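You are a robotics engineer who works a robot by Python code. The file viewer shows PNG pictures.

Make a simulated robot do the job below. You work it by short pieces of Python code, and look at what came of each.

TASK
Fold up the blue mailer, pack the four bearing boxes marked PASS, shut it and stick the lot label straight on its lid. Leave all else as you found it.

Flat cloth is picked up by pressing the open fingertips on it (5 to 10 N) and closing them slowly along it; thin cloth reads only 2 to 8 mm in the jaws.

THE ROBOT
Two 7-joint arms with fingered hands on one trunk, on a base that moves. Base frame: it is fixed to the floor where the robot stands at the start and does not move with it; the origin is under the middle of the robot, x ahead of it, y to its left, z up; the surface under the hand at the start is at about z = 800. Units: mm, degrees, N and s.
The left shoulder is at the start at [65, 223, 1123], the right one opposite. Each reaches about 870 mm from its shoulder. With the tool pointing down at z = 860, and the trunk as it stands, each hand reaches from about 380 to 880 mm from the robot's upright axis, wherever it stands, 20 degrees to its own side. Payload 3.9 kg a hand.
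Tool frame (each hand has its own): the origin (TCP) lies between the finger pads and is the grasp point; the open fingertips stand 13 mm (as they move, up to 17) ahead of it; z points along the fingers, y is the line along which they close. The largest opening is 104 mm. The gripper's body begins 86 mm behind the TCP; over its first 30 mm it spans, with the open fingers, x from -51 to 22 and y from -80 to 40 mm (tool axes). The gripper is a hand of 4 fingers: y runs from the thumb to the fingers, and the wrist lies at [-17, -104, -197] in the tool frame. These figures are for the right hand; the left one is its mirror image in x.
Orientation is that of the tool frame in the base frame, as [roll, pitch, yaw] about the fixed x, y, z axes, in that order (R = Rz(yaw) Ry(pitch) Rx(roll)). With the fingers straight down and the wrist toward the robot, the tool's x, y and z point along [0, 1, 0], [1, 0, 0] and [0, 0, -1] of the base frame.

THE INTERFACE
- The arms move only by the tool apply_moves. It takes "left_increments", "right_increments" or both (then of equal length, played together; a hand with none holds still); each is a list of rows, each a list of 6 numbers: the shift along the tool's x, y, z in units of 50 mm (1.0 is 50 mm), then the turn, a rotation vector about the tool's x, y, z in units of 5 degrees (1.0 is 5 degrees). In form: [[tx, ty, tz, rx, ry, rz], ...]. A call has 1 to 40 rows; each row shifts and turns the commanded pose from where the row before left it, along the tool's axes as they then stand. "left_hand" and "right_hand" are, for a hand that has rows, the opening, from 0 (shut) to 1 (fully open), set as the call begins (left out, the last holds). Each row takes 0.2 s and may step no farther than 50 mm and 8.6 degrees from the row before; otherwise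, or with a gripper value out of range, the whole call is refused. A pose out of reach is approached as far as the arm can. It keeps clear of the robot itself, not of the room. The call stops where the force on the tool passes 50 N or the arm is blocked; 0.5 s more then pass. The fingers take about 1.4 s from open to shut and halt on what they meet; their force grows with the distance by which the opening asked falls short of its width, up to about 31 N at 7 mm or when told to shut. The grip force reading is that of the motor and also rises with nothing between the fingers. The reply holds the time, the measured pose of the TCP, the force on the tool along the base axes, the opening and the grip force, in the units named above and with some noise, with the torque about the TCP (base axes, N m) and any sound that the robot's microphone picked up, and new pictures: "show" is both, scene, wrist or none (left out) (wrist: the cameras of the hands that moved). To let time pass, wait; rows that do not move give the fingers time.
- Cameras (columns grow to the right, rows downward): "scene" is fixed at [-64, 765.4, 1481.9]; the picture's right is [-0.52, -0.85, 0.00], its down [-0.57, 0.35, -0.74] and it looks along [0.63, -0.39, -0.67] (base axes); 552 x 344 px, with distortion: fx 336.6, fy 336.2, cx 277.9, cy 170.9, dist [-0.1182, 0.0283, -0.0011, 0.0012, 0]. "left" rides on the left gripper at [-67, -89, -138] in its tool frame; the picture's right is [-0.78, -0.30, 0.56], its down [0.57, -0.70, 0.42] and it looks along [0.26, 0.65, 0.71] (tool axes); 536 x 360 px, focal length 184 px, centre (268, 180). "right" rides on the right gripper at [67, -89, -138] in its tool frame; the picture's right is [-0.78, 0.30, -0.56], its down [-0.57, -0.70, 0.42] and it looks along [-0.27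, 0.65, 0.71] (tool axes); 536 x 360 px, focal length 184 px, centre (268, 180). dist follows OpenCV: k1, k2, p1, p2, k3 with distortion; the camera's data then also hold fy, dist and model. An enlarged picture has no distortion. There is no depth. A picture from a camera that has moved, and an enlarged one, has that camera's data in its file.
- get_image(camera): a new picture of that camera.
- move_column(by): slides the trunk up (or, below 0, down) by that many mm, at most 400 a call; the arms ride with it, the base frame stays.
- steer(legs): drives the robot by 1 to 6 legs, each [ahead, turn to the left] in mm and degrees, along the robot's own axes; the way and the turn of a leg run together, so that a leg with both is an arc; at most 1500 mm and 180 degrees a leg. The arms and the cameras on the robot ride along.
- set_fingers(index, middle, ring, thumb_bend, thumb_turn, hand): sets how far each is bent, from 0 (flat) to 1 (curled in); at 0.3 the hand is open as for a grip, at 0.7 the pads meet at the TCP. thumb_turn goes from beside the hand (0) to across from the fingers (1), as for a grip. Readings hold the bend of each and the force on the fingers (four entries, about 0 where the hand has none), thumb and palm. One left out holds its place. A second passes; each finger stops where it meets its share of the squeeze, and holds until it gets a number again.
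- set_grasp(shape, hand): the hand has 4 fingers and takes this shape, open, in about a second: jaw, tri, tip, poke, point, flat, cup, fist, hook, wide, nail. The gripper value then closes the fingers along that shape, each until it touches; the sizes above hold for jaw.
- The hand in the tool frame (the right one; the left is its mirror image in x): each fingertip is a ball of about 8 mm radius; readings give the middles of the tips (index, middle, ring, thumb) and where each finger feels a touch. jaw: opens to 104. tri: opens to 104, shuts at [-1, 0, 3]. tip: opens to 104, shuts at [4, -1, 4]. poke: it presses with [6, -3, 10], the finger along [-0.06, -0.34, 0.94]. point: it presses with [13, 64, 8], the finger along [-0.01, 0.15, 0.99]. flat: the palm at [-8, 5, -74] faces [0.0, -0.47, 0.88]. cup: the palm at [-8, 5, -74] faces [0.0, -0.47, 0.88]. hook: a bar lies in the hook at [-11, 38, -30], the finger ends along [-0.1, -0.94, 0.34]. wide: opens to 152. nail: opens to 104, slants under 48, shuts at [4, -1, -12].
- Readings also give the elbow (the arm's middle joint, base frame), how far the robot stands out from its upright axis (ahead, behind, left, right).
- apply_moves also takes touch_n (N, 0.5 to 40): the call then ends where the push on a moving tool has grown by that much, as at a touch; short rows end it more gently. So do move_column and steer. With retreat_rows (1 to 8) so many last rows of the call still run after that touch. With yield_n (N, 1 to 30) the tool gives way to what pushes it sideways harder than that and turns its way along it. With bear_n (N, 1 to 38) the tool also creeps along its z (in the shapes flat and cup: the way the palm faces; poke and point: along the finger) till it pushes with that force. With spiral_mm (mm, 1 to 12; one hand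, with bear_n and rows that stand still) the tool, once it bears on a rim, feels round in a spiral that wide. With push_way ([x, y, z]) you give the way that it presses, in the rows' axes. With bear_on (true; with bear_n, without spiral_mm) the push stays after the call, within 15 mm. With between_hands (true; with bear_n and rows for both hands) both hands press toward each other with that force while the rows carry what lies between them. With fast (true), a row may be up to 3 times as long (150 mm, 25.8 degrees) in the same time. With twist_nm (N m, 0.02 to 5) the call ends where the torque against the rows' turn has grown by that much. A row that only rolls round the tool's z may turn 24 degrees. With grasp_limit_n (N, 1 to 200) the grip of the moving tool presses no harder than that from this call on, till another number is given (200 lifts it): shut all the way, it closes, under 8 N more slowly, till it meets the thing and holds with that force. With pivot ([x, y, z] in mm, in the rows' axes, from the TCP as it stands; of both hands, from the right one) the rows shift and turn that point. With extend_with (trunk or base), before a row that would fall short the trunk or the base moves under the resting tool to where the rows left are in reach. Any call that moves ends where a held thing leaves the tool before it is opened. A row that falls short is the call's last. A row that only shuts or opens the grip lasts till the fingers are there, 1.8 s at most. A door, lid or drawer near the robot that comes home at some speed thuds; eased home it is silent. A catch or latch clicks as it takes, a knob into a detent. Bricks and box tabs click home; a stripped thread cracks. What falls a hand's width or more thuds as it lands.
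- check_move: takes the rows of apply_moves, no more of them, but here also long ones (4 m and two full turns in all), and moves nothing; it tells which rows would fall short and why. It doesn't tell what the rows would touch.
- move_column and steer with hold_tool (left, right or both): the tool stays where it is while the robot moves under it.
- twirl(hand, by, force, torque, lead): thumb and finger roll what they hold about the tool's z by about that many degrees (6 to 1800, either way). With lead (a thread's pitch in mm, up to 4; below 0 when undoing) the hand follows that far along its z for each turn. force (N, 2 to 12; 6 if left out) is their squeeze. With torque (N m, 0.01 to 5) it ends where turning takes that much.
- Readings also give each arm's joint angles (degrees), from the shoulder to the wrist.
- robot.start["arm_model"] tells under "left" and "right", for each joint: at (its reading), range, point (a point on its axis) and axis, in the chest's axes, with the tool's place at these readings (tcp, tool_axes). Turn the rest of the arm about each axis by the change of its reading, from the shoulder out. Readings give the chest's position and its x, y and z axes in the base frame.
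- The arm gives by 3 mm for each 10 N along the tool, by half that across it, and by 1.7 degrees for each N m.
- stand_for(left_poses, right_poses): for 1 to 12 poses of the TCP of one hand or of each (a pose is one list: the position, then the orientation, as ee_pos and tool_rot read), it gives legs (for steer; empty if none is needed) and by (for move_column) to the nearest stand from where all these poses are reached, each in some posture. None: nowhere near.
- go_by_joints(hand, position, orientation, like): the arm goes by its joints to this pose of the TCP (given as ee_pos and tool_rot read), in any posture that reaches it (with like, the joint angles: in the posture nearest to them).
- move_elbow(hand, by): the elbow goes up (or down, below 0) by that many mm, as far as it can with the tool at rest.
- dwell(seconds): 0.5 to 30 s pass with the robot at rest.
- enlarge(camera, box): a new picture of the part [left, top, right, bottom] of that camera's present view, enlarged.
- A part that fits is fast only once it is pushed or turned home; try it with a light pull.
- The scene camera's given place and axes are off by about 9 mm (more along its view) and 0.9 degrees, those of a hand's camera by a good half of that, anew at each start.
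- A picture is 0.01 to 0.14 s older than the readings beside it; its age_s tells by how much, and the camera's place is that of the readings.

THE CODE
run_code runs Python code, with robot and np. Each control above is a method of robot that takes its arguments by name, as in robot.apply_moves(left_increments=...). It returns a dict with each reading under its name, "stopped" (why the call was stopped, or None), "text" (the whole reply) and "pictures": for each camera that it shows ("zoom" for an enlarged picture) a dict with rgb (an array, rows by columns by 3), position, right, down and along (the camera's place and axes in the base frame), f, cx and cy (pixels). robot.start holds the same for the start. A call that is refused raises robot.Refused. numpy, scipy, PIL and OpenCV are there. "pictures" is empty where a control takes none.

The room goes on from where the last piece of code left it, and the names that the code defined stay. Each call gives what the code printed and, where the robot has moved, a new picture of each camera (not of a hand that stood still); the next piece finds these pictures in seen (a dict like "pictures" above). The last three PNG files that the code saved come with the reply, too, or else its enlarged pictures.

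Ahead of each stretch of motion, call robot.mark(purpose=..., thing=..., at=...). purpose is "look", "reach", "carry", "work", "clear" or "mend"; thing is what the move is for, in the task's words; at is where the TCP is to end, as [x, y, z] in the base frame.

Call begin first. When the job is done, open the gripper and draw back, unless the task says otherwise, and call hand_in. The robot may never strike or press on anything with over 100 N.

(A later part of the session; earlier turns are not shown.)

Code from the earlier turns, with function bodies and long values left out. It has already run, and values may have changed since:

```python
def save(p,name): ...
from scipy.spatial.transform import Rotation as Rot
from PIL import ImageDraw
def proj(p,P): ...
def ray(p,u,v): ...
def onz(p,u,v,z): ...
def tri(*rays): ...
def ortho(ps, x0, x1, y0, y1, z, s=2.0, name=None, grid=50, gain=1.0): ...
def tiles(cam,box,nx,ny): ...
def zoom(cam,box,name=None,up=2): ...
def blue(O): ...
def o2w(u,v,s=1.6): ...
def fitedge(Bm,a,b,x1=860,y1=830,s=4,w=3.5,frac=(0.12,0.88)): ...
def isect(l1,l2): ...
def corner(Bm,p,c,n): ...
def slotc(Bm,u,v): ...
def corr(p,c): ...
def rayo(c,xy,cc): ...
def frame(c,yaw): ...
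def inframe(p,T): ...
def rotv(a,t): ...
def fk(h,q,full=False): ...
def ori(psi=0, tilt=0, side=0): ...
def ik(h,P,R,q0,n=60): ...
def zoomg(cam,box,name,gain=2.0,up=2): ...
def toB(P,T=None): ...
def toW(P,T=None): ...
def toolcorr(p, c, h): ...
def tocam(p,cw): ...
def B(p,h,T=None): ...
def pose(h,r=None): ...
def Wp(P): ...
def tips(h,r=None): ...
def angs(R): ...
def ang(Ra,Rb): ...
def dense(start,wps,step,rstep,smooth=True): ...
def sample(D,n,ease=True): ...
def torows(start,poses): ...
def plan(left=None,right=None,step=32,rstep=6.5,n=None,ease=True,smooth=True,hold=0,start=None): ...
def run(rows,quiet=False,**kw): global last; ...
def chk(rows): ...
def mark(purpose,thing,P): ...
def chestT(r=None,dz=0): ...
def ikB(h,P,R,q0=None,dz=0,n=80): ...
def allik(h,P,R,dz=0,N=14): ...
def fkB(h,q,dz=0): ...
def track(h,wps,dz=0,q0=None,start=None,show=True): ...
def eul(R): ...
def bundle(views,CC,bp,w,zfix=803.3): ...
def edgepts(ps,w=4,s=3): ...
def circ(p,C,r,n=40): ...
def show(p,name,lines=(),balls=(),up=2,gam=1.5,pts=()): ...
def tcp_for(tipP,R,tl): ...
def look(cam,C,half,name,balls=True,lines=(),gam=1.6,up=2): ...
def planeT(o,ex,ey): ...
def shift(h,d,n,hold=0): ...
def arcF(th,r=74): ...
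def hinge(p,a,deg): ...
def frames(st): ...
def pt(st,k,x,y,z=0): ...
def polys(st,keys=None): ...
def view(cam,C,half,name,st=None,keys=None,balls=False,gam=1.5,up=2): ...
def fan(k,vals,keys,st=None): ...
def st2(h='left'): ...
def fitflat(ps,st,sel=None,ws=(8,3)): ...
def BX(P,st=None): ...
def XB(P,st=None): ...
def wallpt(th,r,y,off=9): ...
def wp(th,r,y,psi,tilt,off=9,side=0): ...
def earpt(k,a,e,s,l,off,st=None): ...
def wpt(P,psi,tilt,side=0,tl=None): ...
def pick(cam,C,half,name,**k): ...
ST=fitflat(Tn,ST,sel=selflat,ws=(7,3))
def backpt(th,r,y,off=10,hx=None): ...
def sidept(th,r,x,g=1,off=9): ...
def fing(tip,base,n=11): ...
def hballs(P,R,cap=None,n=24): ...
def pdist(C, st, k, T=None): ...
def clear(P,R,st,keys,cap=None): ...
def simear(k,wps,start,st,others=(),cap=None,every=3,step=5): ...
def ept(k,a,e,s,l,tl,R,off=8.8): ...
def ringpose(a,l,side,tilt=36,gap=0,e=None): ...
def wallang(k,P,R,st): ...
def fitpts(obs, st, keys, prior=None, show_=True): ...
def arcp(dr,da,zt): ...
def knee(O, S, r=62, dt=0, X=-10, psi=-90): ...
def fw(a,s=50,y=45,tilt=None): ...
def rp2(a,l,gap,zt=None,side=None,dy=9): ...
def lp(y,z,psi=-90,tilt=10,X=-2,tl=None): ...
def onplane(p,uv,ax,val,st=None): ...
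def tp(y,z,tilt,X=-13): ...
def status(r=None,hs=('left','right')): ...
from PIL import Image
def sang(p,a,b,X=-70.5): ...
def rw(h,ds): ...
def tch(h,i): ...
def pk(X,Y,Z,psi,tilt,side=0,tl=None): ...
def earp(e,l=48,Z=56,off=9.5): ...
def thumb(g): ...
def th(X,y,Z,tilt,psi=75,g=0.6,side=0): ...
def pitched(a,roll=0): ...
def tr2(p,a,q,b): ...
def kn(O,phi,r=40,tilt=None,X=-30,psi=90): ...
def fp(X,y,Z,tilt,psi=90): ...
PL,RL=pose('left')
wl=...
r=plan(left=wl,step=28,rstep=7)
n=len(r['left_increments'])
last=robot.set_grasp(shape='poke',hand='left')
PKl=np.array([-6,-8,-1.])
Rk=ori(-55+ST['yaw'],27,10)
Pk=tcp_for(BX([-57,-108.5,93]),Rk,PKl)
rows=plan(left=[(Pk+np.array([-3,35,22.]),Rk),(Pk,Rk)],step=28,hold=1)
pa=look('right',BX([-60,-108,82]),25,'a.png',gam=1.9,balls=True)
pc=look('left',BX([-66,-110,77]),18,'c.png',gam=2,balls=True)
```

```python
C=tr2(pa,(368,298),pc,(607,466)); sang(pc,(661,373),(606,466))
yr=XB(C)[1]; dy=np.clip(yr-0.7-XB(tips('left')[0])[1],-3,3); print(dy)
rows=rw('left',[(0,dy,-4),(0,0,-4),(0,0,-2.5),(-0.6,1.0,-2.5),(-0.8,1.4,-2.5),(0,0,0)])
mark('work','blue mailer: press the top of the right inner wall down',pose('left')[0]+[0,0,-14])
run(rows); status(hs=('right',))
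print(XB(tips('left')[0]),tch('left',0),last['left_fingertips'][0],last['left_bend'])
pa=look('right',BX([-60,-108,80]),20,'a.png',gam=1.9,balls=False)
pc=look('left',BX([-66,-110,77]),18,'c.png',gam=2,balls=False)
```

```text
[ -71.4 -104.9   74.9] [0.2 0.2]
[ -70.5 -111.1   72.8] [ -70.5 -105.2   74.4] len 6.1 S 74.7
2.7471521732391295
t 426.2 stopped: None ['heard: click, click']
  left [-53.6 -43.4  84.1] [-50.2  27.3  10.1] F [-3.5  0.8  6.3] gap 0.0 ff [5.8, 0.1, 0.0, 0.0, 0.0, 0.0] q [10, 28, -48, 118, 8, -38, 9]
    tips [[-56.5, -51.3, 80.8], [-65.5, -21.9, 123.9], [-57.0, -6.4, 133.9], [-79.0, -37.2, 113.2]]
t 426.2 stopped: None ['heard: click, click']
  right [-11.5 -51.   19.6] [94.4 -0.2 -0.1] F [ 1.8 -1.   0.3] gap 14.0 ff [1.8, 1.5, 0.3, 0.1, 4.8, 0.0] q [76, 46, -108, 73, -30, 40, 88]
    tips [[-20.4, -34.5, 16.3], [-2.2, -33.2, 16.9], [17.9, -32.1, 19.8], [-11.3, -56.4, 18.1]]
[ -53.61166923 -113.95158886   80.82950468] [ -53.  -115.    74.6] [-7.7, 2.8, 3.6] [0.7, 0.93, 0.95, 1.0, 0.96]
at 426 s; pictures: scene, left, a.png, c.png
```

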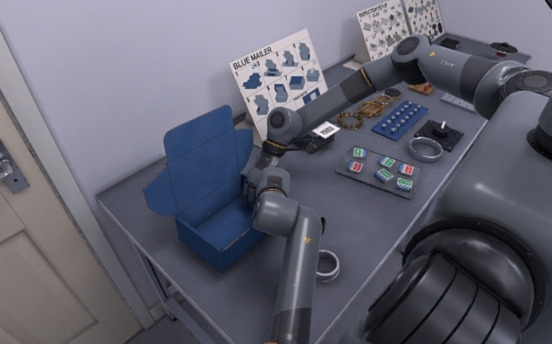

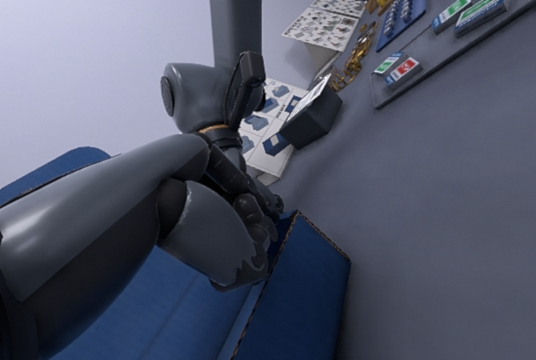

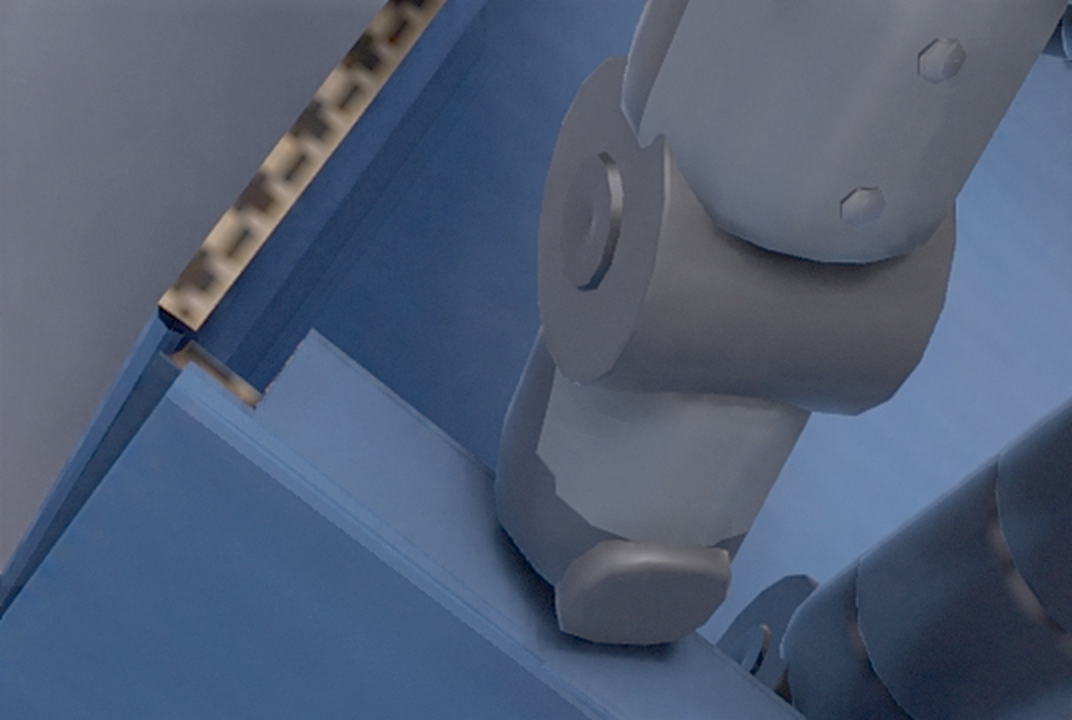

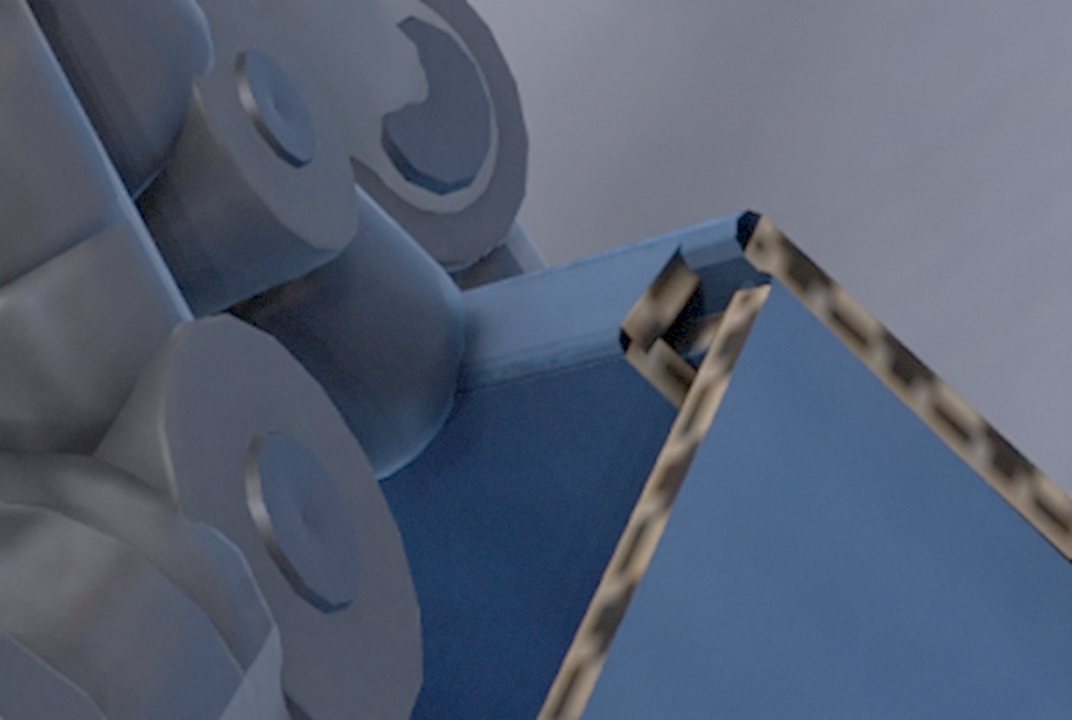

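```python
A=onplane(pc,(680,250),0,-70.5);B_=onplane(pc,(622,330),0,-70.5); d=B_-A; print(A,B_,np.degrees(np.arctan2(d[1],d[2])))
A=onplane(pc,(765,215),0,-74.5);B_=onplane(pc,(1072,522),0,-74.5); d=A-B_; print(A,B_,np.degrees(np.arctan2(d[1],d[2])))
pb=view('scene',BX([0,20,60]),170,'b.png',gam=1.7,st={**ST,'OR':90,'SR':90,'IR':90},keys=['F','Bk','OL','Lid','DL'])
pc2=look('left',BX([-60,-40,40]),110,'c.png',gam=2,balls=False)
```

```text
[ -70.5        -117.50754938   73.98018175] [ -70.5        -111.72584878   75.66096849] 73.79042846930291
[ -74.5        -119.67701711   72.49446061] [ -74.5        -115.97051318   48.658823  ] -8.838852797305913
at 426 s; pictures: b.png, c.png
```

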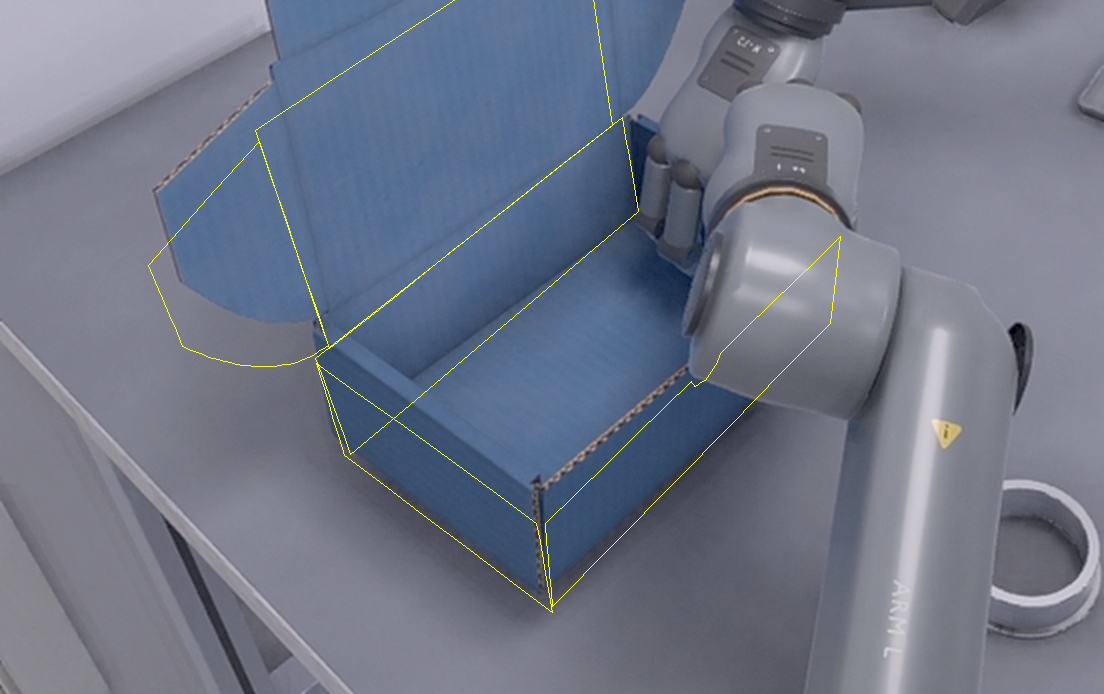

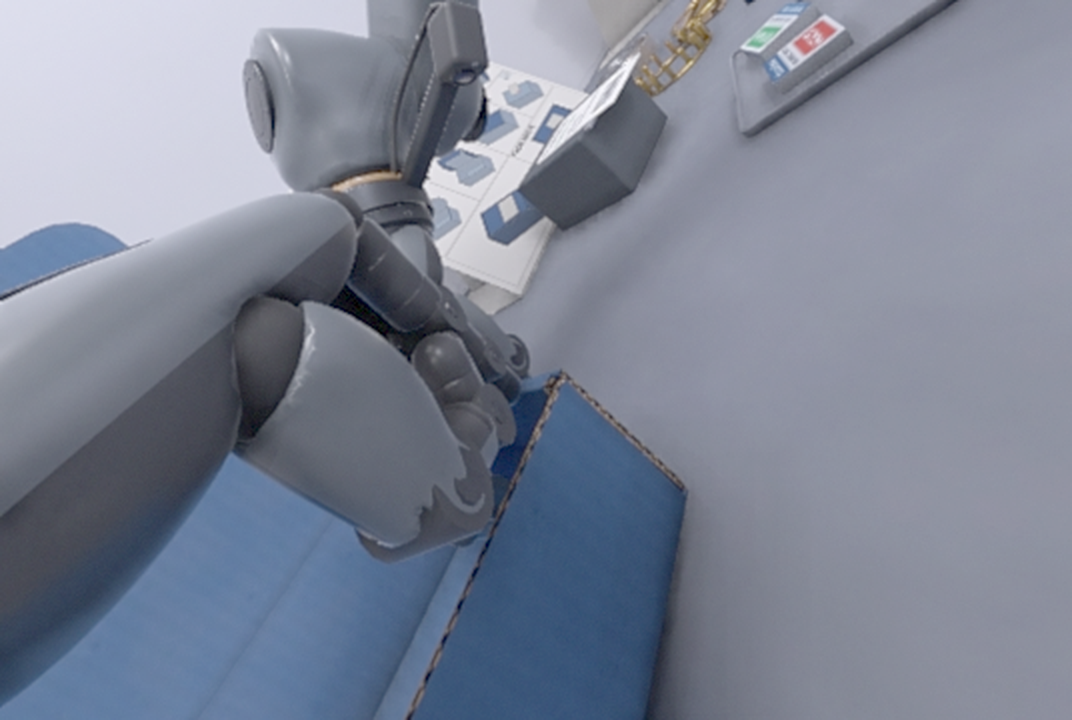

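```python
rows=rw('left',[(-0.5,2.5,0),(-0.5,2.5,-0.5),(-0.5,2.5,-1),(-0.5,2.2,-2),(-0.5,1.8,-2.5),(-0.3,1,-2.5),(0,0,0)])
run(rows); status(hs=('right',))
print(XB(tips('left')[0]),tch('left',0),last['left_fingertips'][0],last['left_bend'])
pa=look('right',BX([-60,-108,80]),20,'a.png',gam=1.9,balls=False)
pc=look('left',BX([-66,-110,77]),18,'c.png',gam=2,balls=False)
pb=view('scene',BX([0,20,60]),170,'b.png',gam=1.7,st={**ST,'OR':90,'SR':90,'IR':90},keys=['F','Bk','OL','Lid','DL'])
```

```text
t 428.1 stopped: None []
  left [-55.  -33.   83.4] [-50.2  28.4  10.1] F [-1.3 -1.1 16.4] gap 0.0 ff [17.9, 0.1, 0.1, 0.1, 0.0, 0.1] q [9, 30, -48, 119, 9, -36, 8]
    tips [[-55.8, -42.8, 80.0], [-67.3, -10.8, 122.7], [-58.9, 4.8, 132.7], [-78.7, -24.6, 115.3]]
t 428.1 stopped: None []
  right [-11.2 -48.9  17.6] [94.4 -0.2 -0.2] F [2.1 1.9 0.7] gap 13.5 ff [2.3, 2.0, 0.9, 0.0, 3.5, 0.1] q [76, 46, -108, 73, -30, 40, 88]
    tips [[-20.0, -32.5, 14.3], [-1.8, -31.1, 14.9], [18.3, -30.0, 17.8], [-9.8, -55.0, 16.2]]
[ -52.24330821 -105.5998816    79.99887562] [ -51.  -107.5   74.4] [-7.4, 5.2, 5.2] [0.68, 0.93, 0.95, 1.0, 1.0]
at 428 s; pictures: scene, left, a.png, c.png, b.png
```

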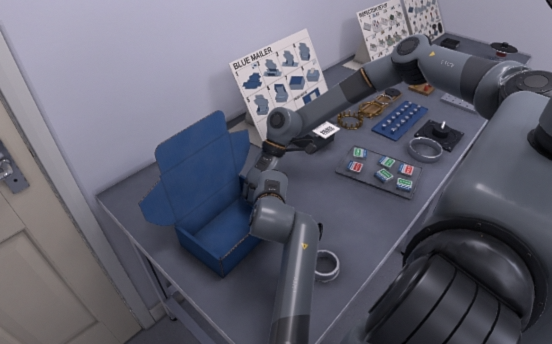

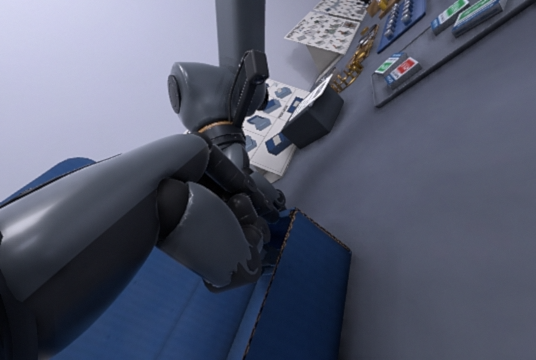

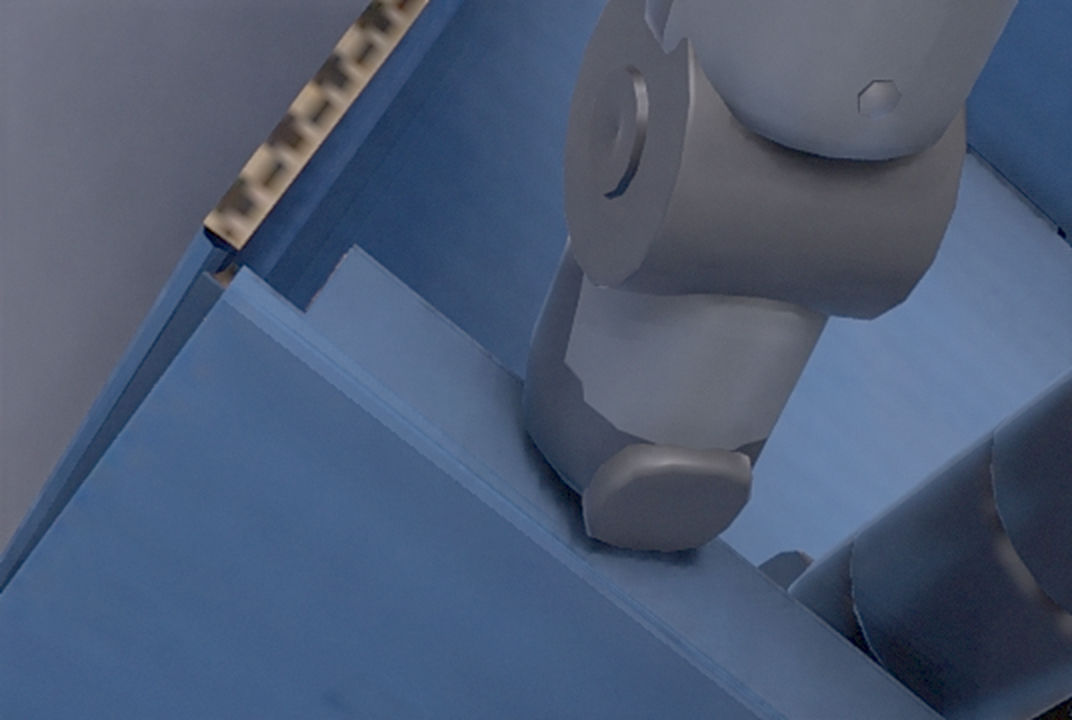

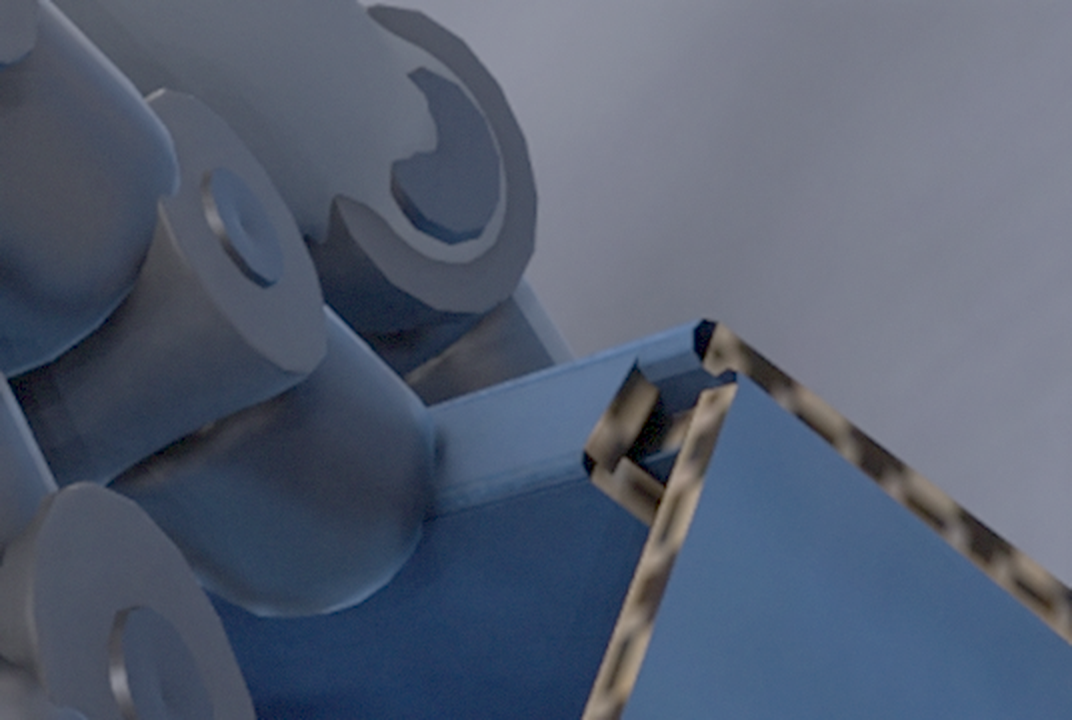

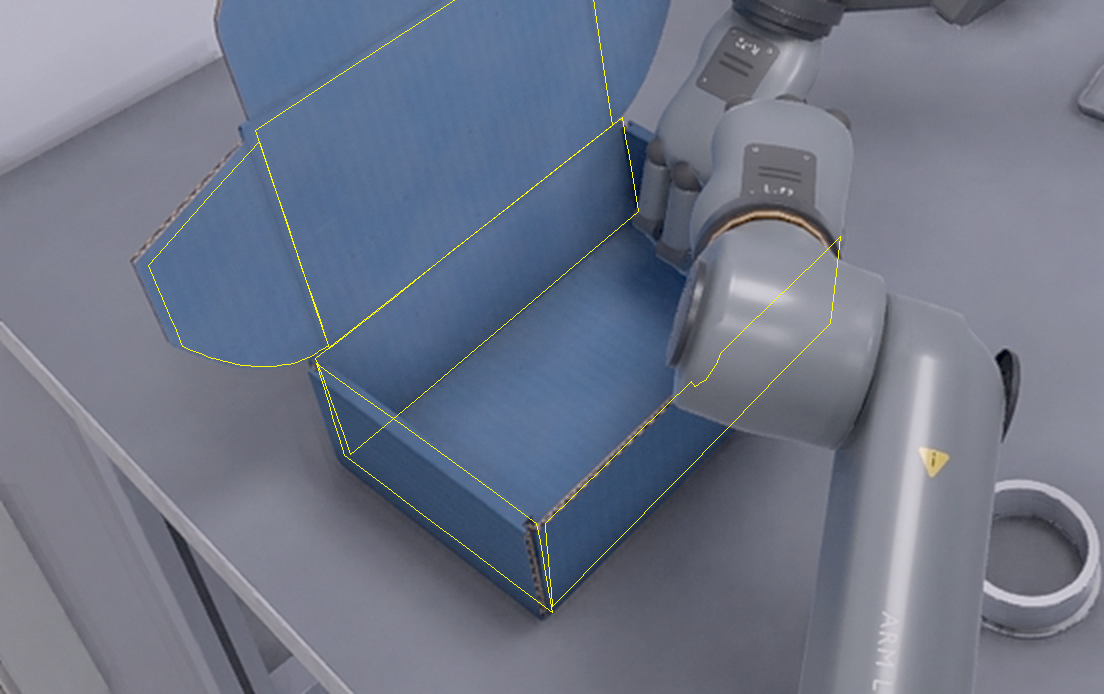

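```python
A=onplane(pc,(637,362),0,-70.5);B_=onplane(pc,(584,450),0,-70.5); d=B_-A; s1=np.degrees(np.arctan2(d[1],d[2])); print(A,B_,s1)
A=onplane(pc,(720,321),0,-74.5);B_=onplane(pc,(1072,592),0,-74.5); d=A-B_; s2=np.degrees(np.arctan2(d[1],d[2])); print(A,B_,s2,'S',s1-s2)
if s1-s2<86:
    run(rw('left',[(0,-0.3,-3)]*3+[(0,0,0)])); status(hs=('right',))
    print(XB(tips('left')[0]),tch('left',0))
    pa=look('right',BX([-60,-108,80]),20,'a.png',gam=1.9,balls=False)
    pc=look('left',BX([-66,-110,77]),18,'c.png',gam=2,balls=False)
```

```text
[ -70.5        -110.6381781    74.15247039] [ -70.5        -104.74184766   75.25493773] 79.40939715878883
[ -74.5        -112.89149437   72.96487334] [ -74.5        -112.96275661   47.73393379] 0.1618256956052408 S 79.24757146318359
t 429.5 stopped: None []
  left [-54.3 -35.1  82.7] [-50.   29.4  10. ] F [ 4.5 -3.4 29.1] gap 0.0 ff [31.6, 0.1, 0.0, 0.1, 0.0, 0.1] q [8, 30, -48, 118, 8, -35, 8]
    tips [[-56.3, -42.0, 78.9], [-67.1, -12.4, 121.6], [-58.7, 3.4, 131.4], [-78.3, -26.2, 114.2]]
t 429.5 stopped: None []
  right [-11.2 -49.   17.5] [94.4 -0.2 -0.2] F [ 2.6  1.5 -0.2] gap 13.1 ff [2.4, 2.1, 1.0, 0.0, 3.9, 0.1] q [76, 46, -108, 73, -30, 40, 88]
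    tips [[-20.4, -32.6, 13.3], [-1.8, -31.2, 14.8], [18.2, -30.1, 17.7], [-10.4, -55.0, 15.3]]
[ -52.65609297 -104.73906734   78.91052016] [ -51.3 -109.7   74.1]
at 429 s; pictures: scene, a.png, c.png
```

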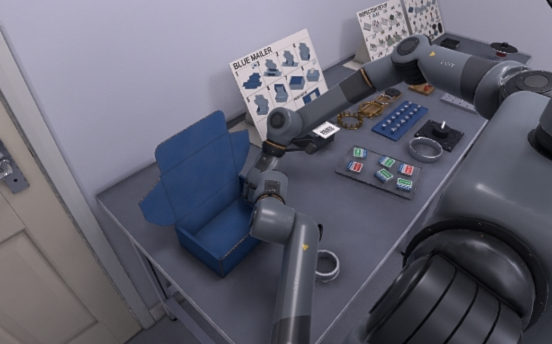

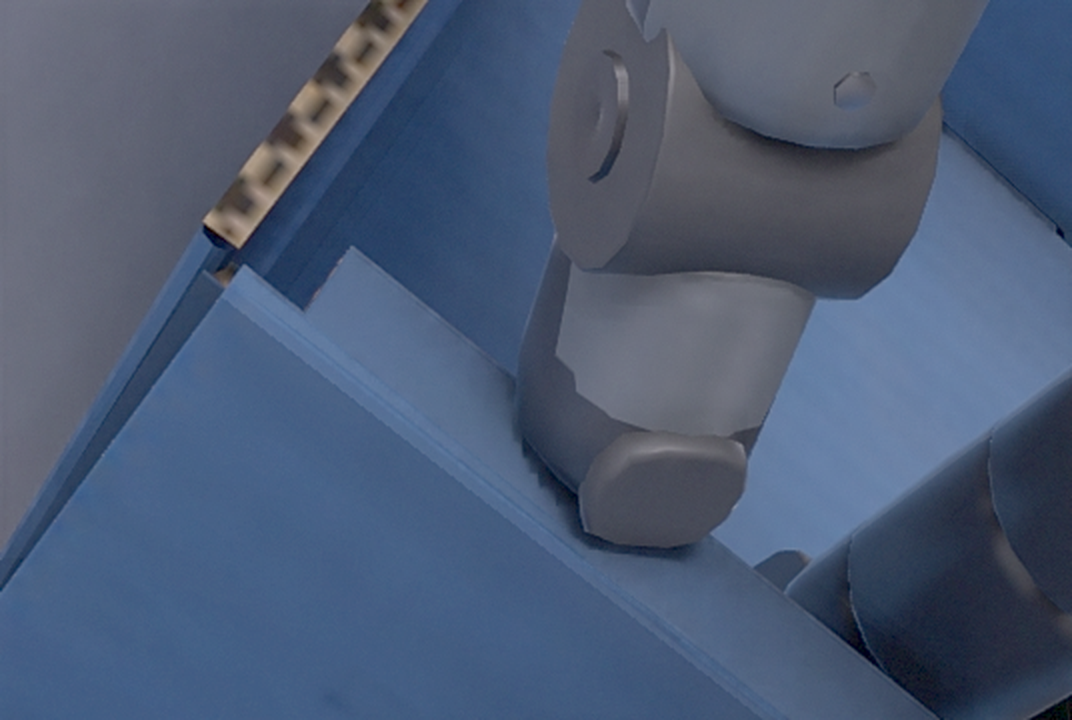

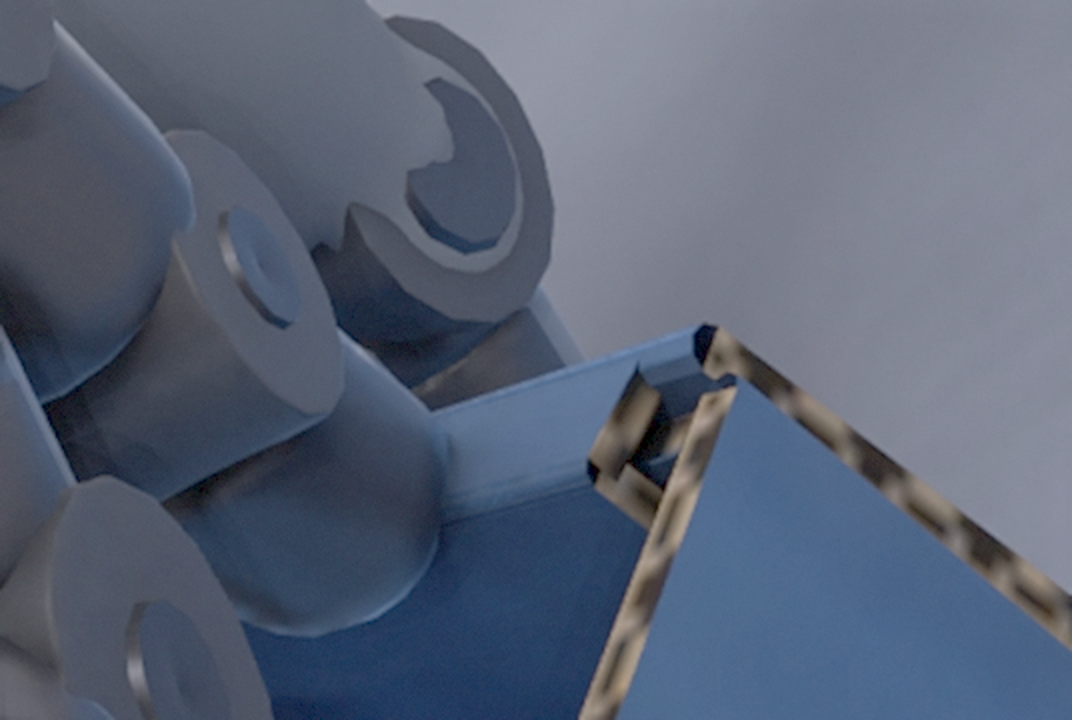

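```python
ST.update(OR=90,SR=85,IR=95,SL=85,IL=95,eFR=90,eBR=90)
tl_=tips('right'); mid=(tl_[:2].mean(0)+tl_[3])/2; off=XB(mid)[1]+111.5; ST['y']+=off; print(off)
PL,RL=pose('left'); PR,RR=pose('right')
cl=(PL+np.array([-1,4,-19.]),ori(-50.3,27,10))
wl=[(PL+np.array([0,2,14.]),cl[1]),(PL+np.array([-10,40,45.]),ori(-50,27,8)),(np.array([-85,130,160.]),ori(-45,28,4)),(np.array([-70,250,175.]),ori(-35,30,0))]
dps=-4.4; Rz=Rot.from_euler('z',dps,degrees=True).as_matrix()
c=np.array([ST['x'],ST['y'],0]); tgt=np.array([-5,0,0.]); PRn=tgt+Rz@(PR-c); print(PR,PRn)
rl=plan(left=wl,start={'left':cl},step=34); n=len(rl['left_increments'])
rr=plan(right=[(PRn+[0,0,0.5],Rz@RR)],n=n-4)
rows={'left_increments':rl['left_increments'],'right_increments':[[0.]*6]*4+rr['right_increments']}
print(n,robot.check_move(**rows)['text'].split('\n')[0])
mark('carry','blue mailer: back to its place on the bench',PRn)
run(rows,right_hand=0.0,grasp_limit_n=200); cmdL=wl[-1]; cmdR=(PRn+[0,0,0.5],Rz@RR)
ST['x'],ST['y']=tgt[:2]; ST['yaw']+=dps
pb=view('scene',BX([0,0,90]),170,'b.png',gam=1.7,keys=['F','Bk','OL','OR','Lid','DL','DR','Tk'])
pt_=look('scene',np.array([-180,-390,10.]),120,'a.png',gam=1.4,balls=False)
pc=look('left',BX([-20,-100,20]),70,'c.png',gam=2,balls=False)
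```

```text
1.715585745729598
[-11.20895574 -49.01399461  17.4649584 ] [ -13.05851453 -117.05701704   17.4649584 ]
11 every row is in reach
t 432.9 stopped: None []
  left [-67.9 249.9 172.9] [-35.1  30.4   0. ] F [ 0.8 -0.6  0.5] gap 0.0 ff [0.1, 0.0, 0.0, 0.0, 0.1, 0.1] q [-26, 77, 0, 136, 55, -14, 10]
    tips [[-70.9, 243.5, 170.8], [-82.7, 274.4, 209.9], [-77.9, 293.0, 216.5], [-90.6, 257.3, 205.8]]
  right [ -14.5 -117.7   17.6] [89.9  0.  -0.1] F [-0.3  0.2 -0.3] gap 10.7 ff [13.7, 8.8, 2.3, 0.0, 24.9, 0.0] q [74, 56, -108, 78, -28, 39, 84]
    tips [[-22.6, -101.3, 14.0], [-3.9, -103.3, 15.5], [16.9, -102.7, 17.8], [-14.8, -120.9, 16.2]]
at 433 s; pictures: scene, right, left, b.png, a.png, c.png
```

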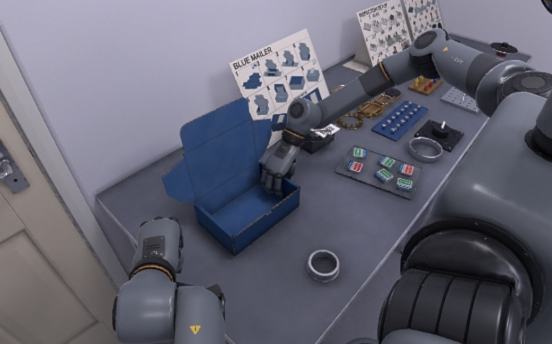

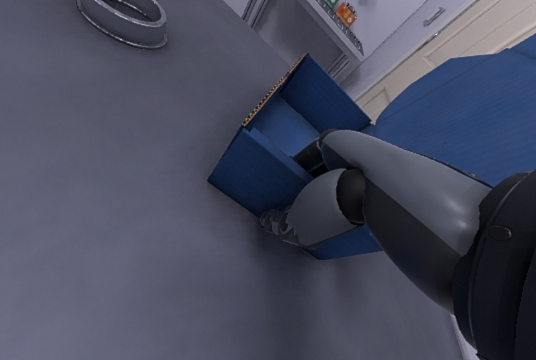

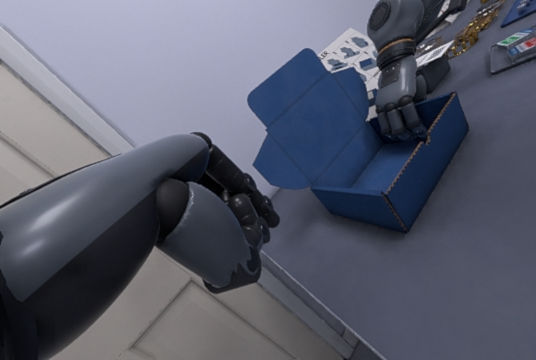

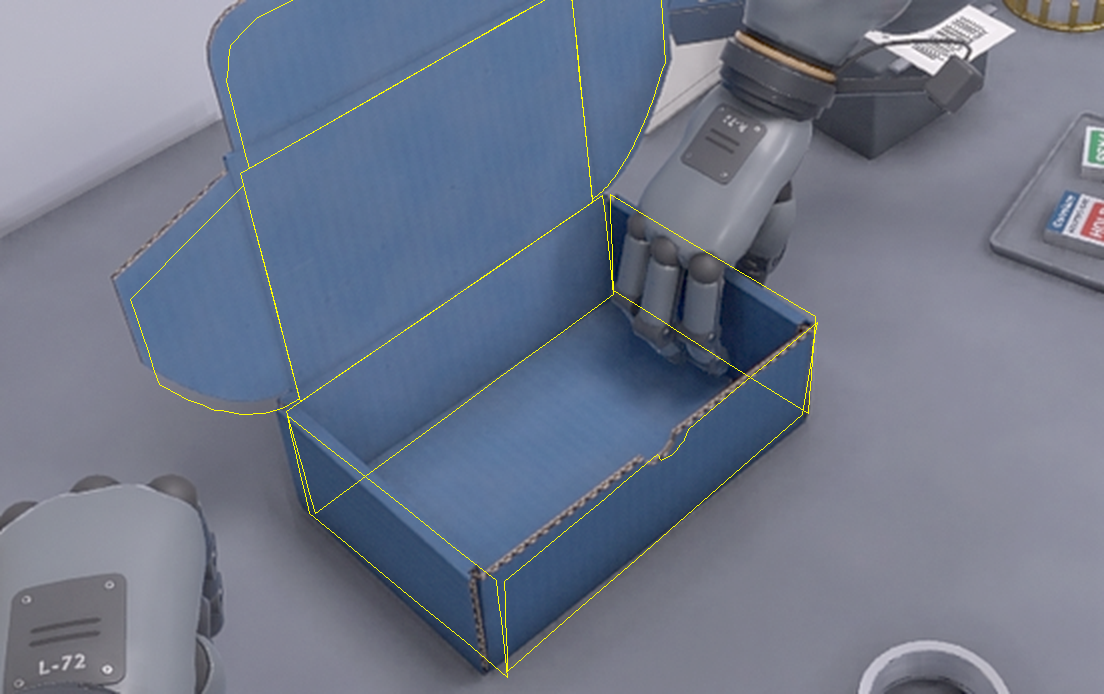

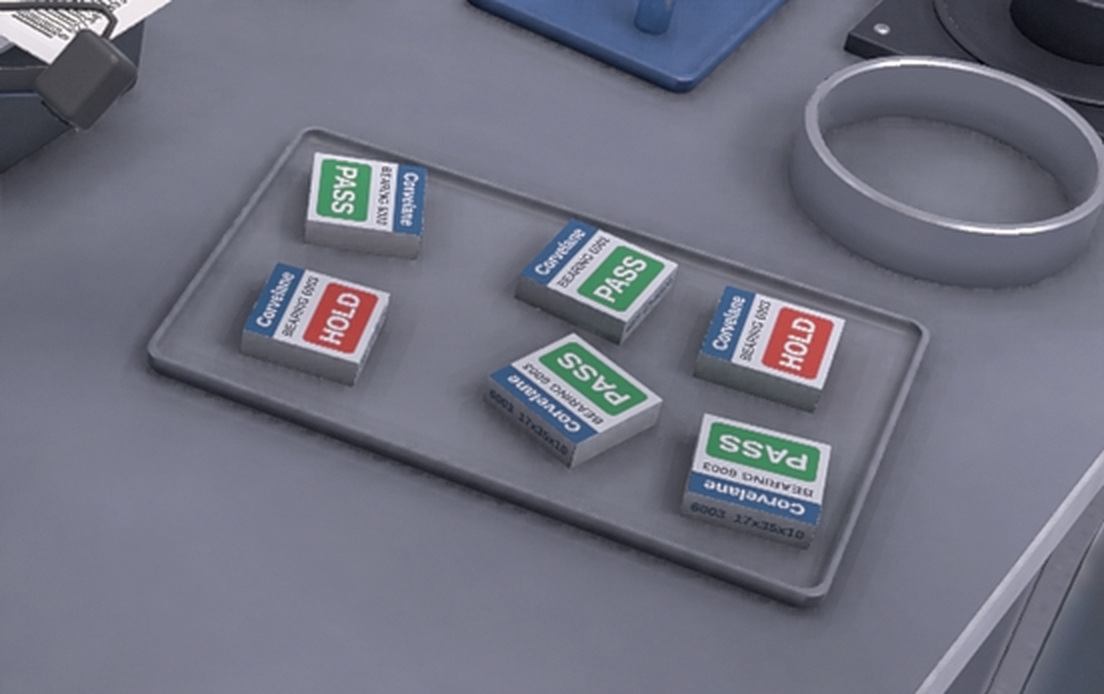

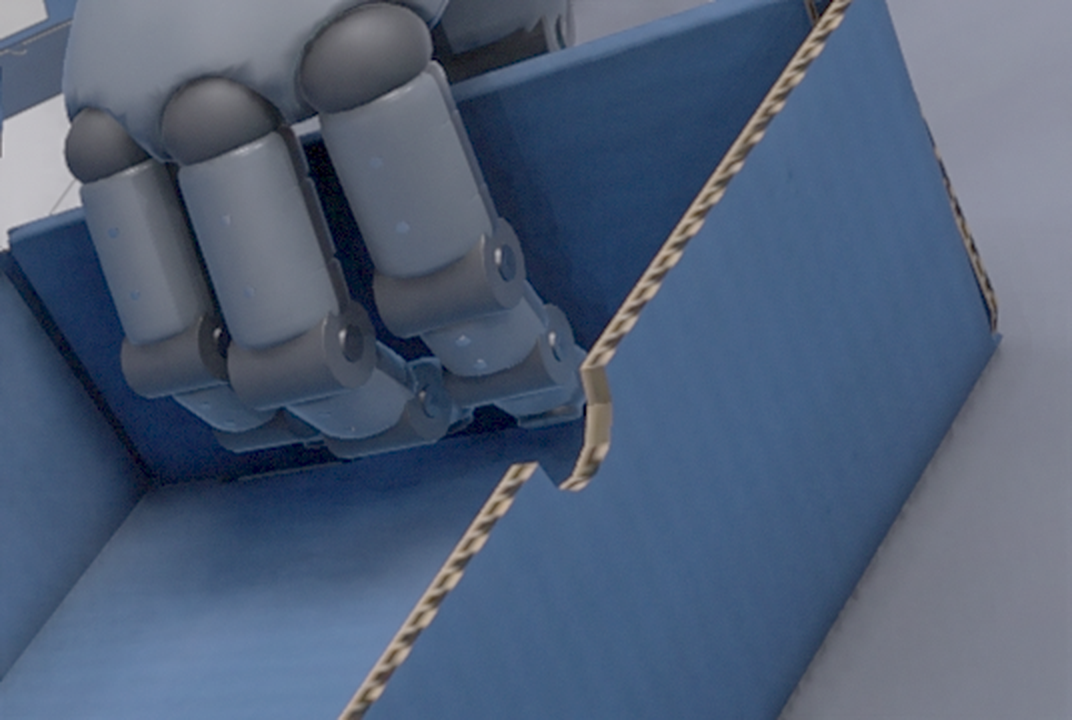

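```python
CO={'A':[(315,153),(427,167),(420,235),(307,220)],'H1':[(277,263),(389,293),(359,362),(242,329)],'B':[(572,219),(678,263),(627,320),(517,276)],
    'H2':[(727,286),(846,318),(821,390),(699,355)],'C':[(573,333),(662,400),(577,445),(488,378)],'D':[(705,414),(831,446),(818,524),(683,489)]}
def sq(Q):
    c=Q.mean(0); e=np.roll(Q,-1,0)-Q; L=np.linalg.norm(e[:,:2],axis=1); a=np.degrees(np.angle(np.mean(np.exp(4j*np.arctan2(e[:,1],e[:,0])))))/4
    return c,a,L
BB={}
for k,v in CO.items():
    Q=np.array([onz(pt_,u/2,w_/2,13.0) for u,w_ in v]); c,a,L=sq(Q); BB[k]=(c,a,Q); print(k,np.round(c,1),round(a,1),np.round(L,1))
TRY=np.array([onz(pt_,u/2,w_/2,5.0) for u,w_ in [(308,124),(932,322),(822,603),(143,360)]]); print(np.round(TRY))
im=Image.new('RGB',(900,700),'white'); dr=ImageDraw.Draw(im)
def px(P): return (450-(P[1]+390)*2.2,350-(P[0]+180)*2.2)
dr.polygon([px(q) for q in TRY],outline='gray')
for k,(c,a,Q) in BB.items(): dr.polygon([px(q) for q in Q],outline='red' if k[0]=='H' else 'green'); dr.text(px(c),k,fill='black')
im.save('a.png')
pl=look('left',np.array([-150,-380,10.]),110,'c.png',gam=1.5,balls=False)
```

```text
A [ -89.3 -420.9   13. ] 28.8 [42.1 42.6 41.3 42.2]
H1 [-111.8 -349.1   13. ] 16.8 [41.3 41.8 42.3 41.4]
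B [-175.5 -439.2   13. ] 3.5 [41.5 42.  41.8 43.7]
H2 [-239.9 -446.9   13. ] 15.0 [41.8 43.9 41.8 43.3]
C [-200.8 -374.3   13. ] -14.7 [41.8 42.1 41.1 43.2]
D [-266.7 -380.1   13. ] 18.7 [41.9 41.1 43.7 41.3]
[[ -45. -453.    5.]
 [-277. -504.    5.]
 [-309. -343.    5.]
 [ -76. -293.    5.]]
at 433 s; pictures: a.png, c.png
```

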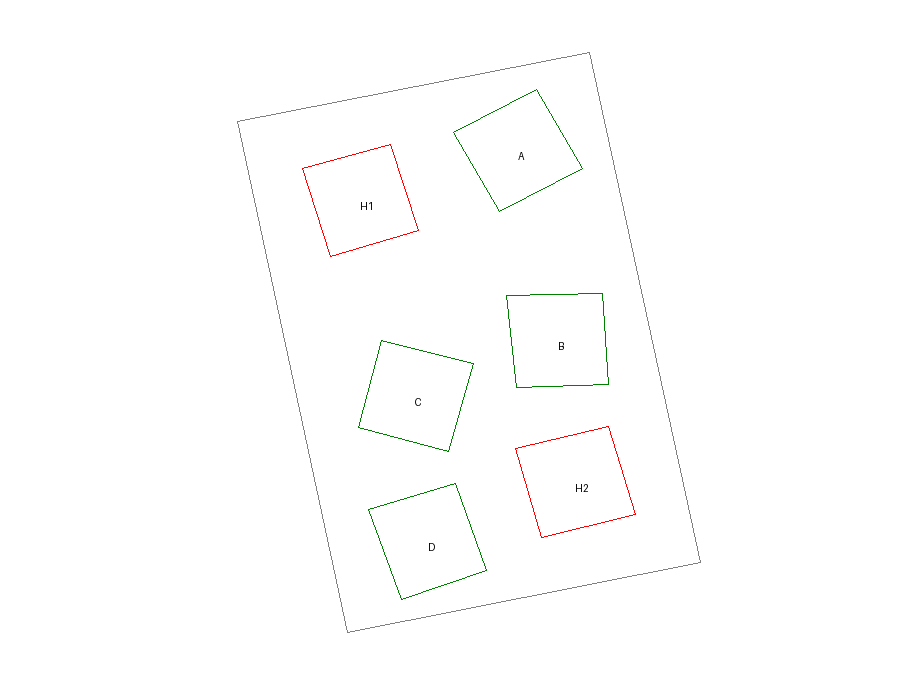

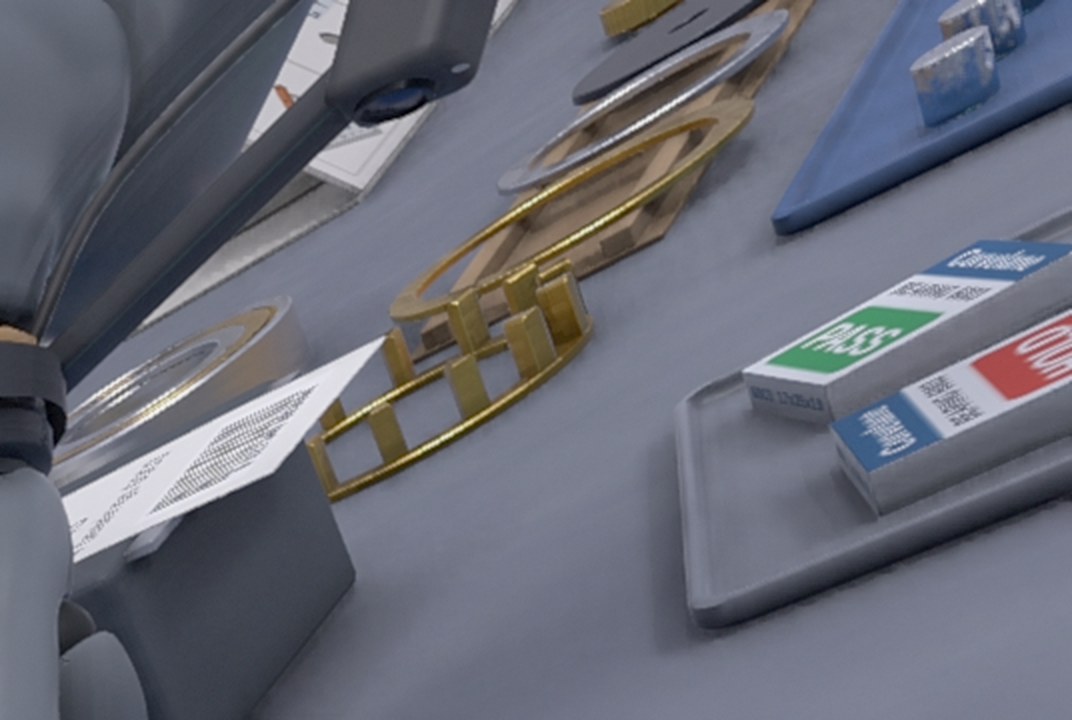

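```python
P,R=cmdR
w=[(P+np.array([0,2,12.]),R),(P+np.array([-2,0,60.]),R),(P+np.array([-22,-25,100.]),ori(88,0)),(np.array([-120,-260,122.]),ori(82,0)),(np.array([-198,-372,85.]),ori(75.3,0))]
rows=plan(right=w,start={'right':cmdR},step=36); rows['right_increments']=[[0.]*6]+rows['right_increments']
print(len(rows['right_increments']),robot.check_move(**rows)['text'].split('\n')[0])
mark('reach','bearing box marked PASS (first)',w[-1][0])
run(rows,right_hand=0.4); cmdR=w[-1]
last=robot.set_grasp(shape='tri',hand='right'); print(last['right_fingertips'],last['right_finger_gap'])
pr=look('right',np.array([-200,-385,10.]),95,'a.png',gam=1.4,balls=False)
pb=view('scene',BX([0,0,50]),130,'b.png',gam=1.8,keys=['F','Bk','OL','OR'])
pl=look('left',BX([0,-108,30]),60,'c.png',gam=2,balls=False)
```

```text
14 every row is in reach
t 437.2 stopped: None []
  right [-197.5 -373.4   85.1] [75.4 -0.   0.3] F [ 0.1 -0.   0.2] gap 41.8 ff [0.0, 0.1, 0.0, 0.1, 0.0, 0.0] q [69, 113, -116, 110, -28, 45, 66]
    tips [[-199.7, -343.2, 80.4], [-179.8, -349.7, 81.3], [-159.1, -352.9, 84.9], [-205.5, -400.8, 81.6]]
[[11.3, 57.3, 2.3], [-10.5, 58.9, 4.4], [-30.2, -7.0, -49.1], [-0.1, -59.4, 1.9]] 94.7
at 438 s; pictures: scene, right, a.png, b.png, c.png
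```

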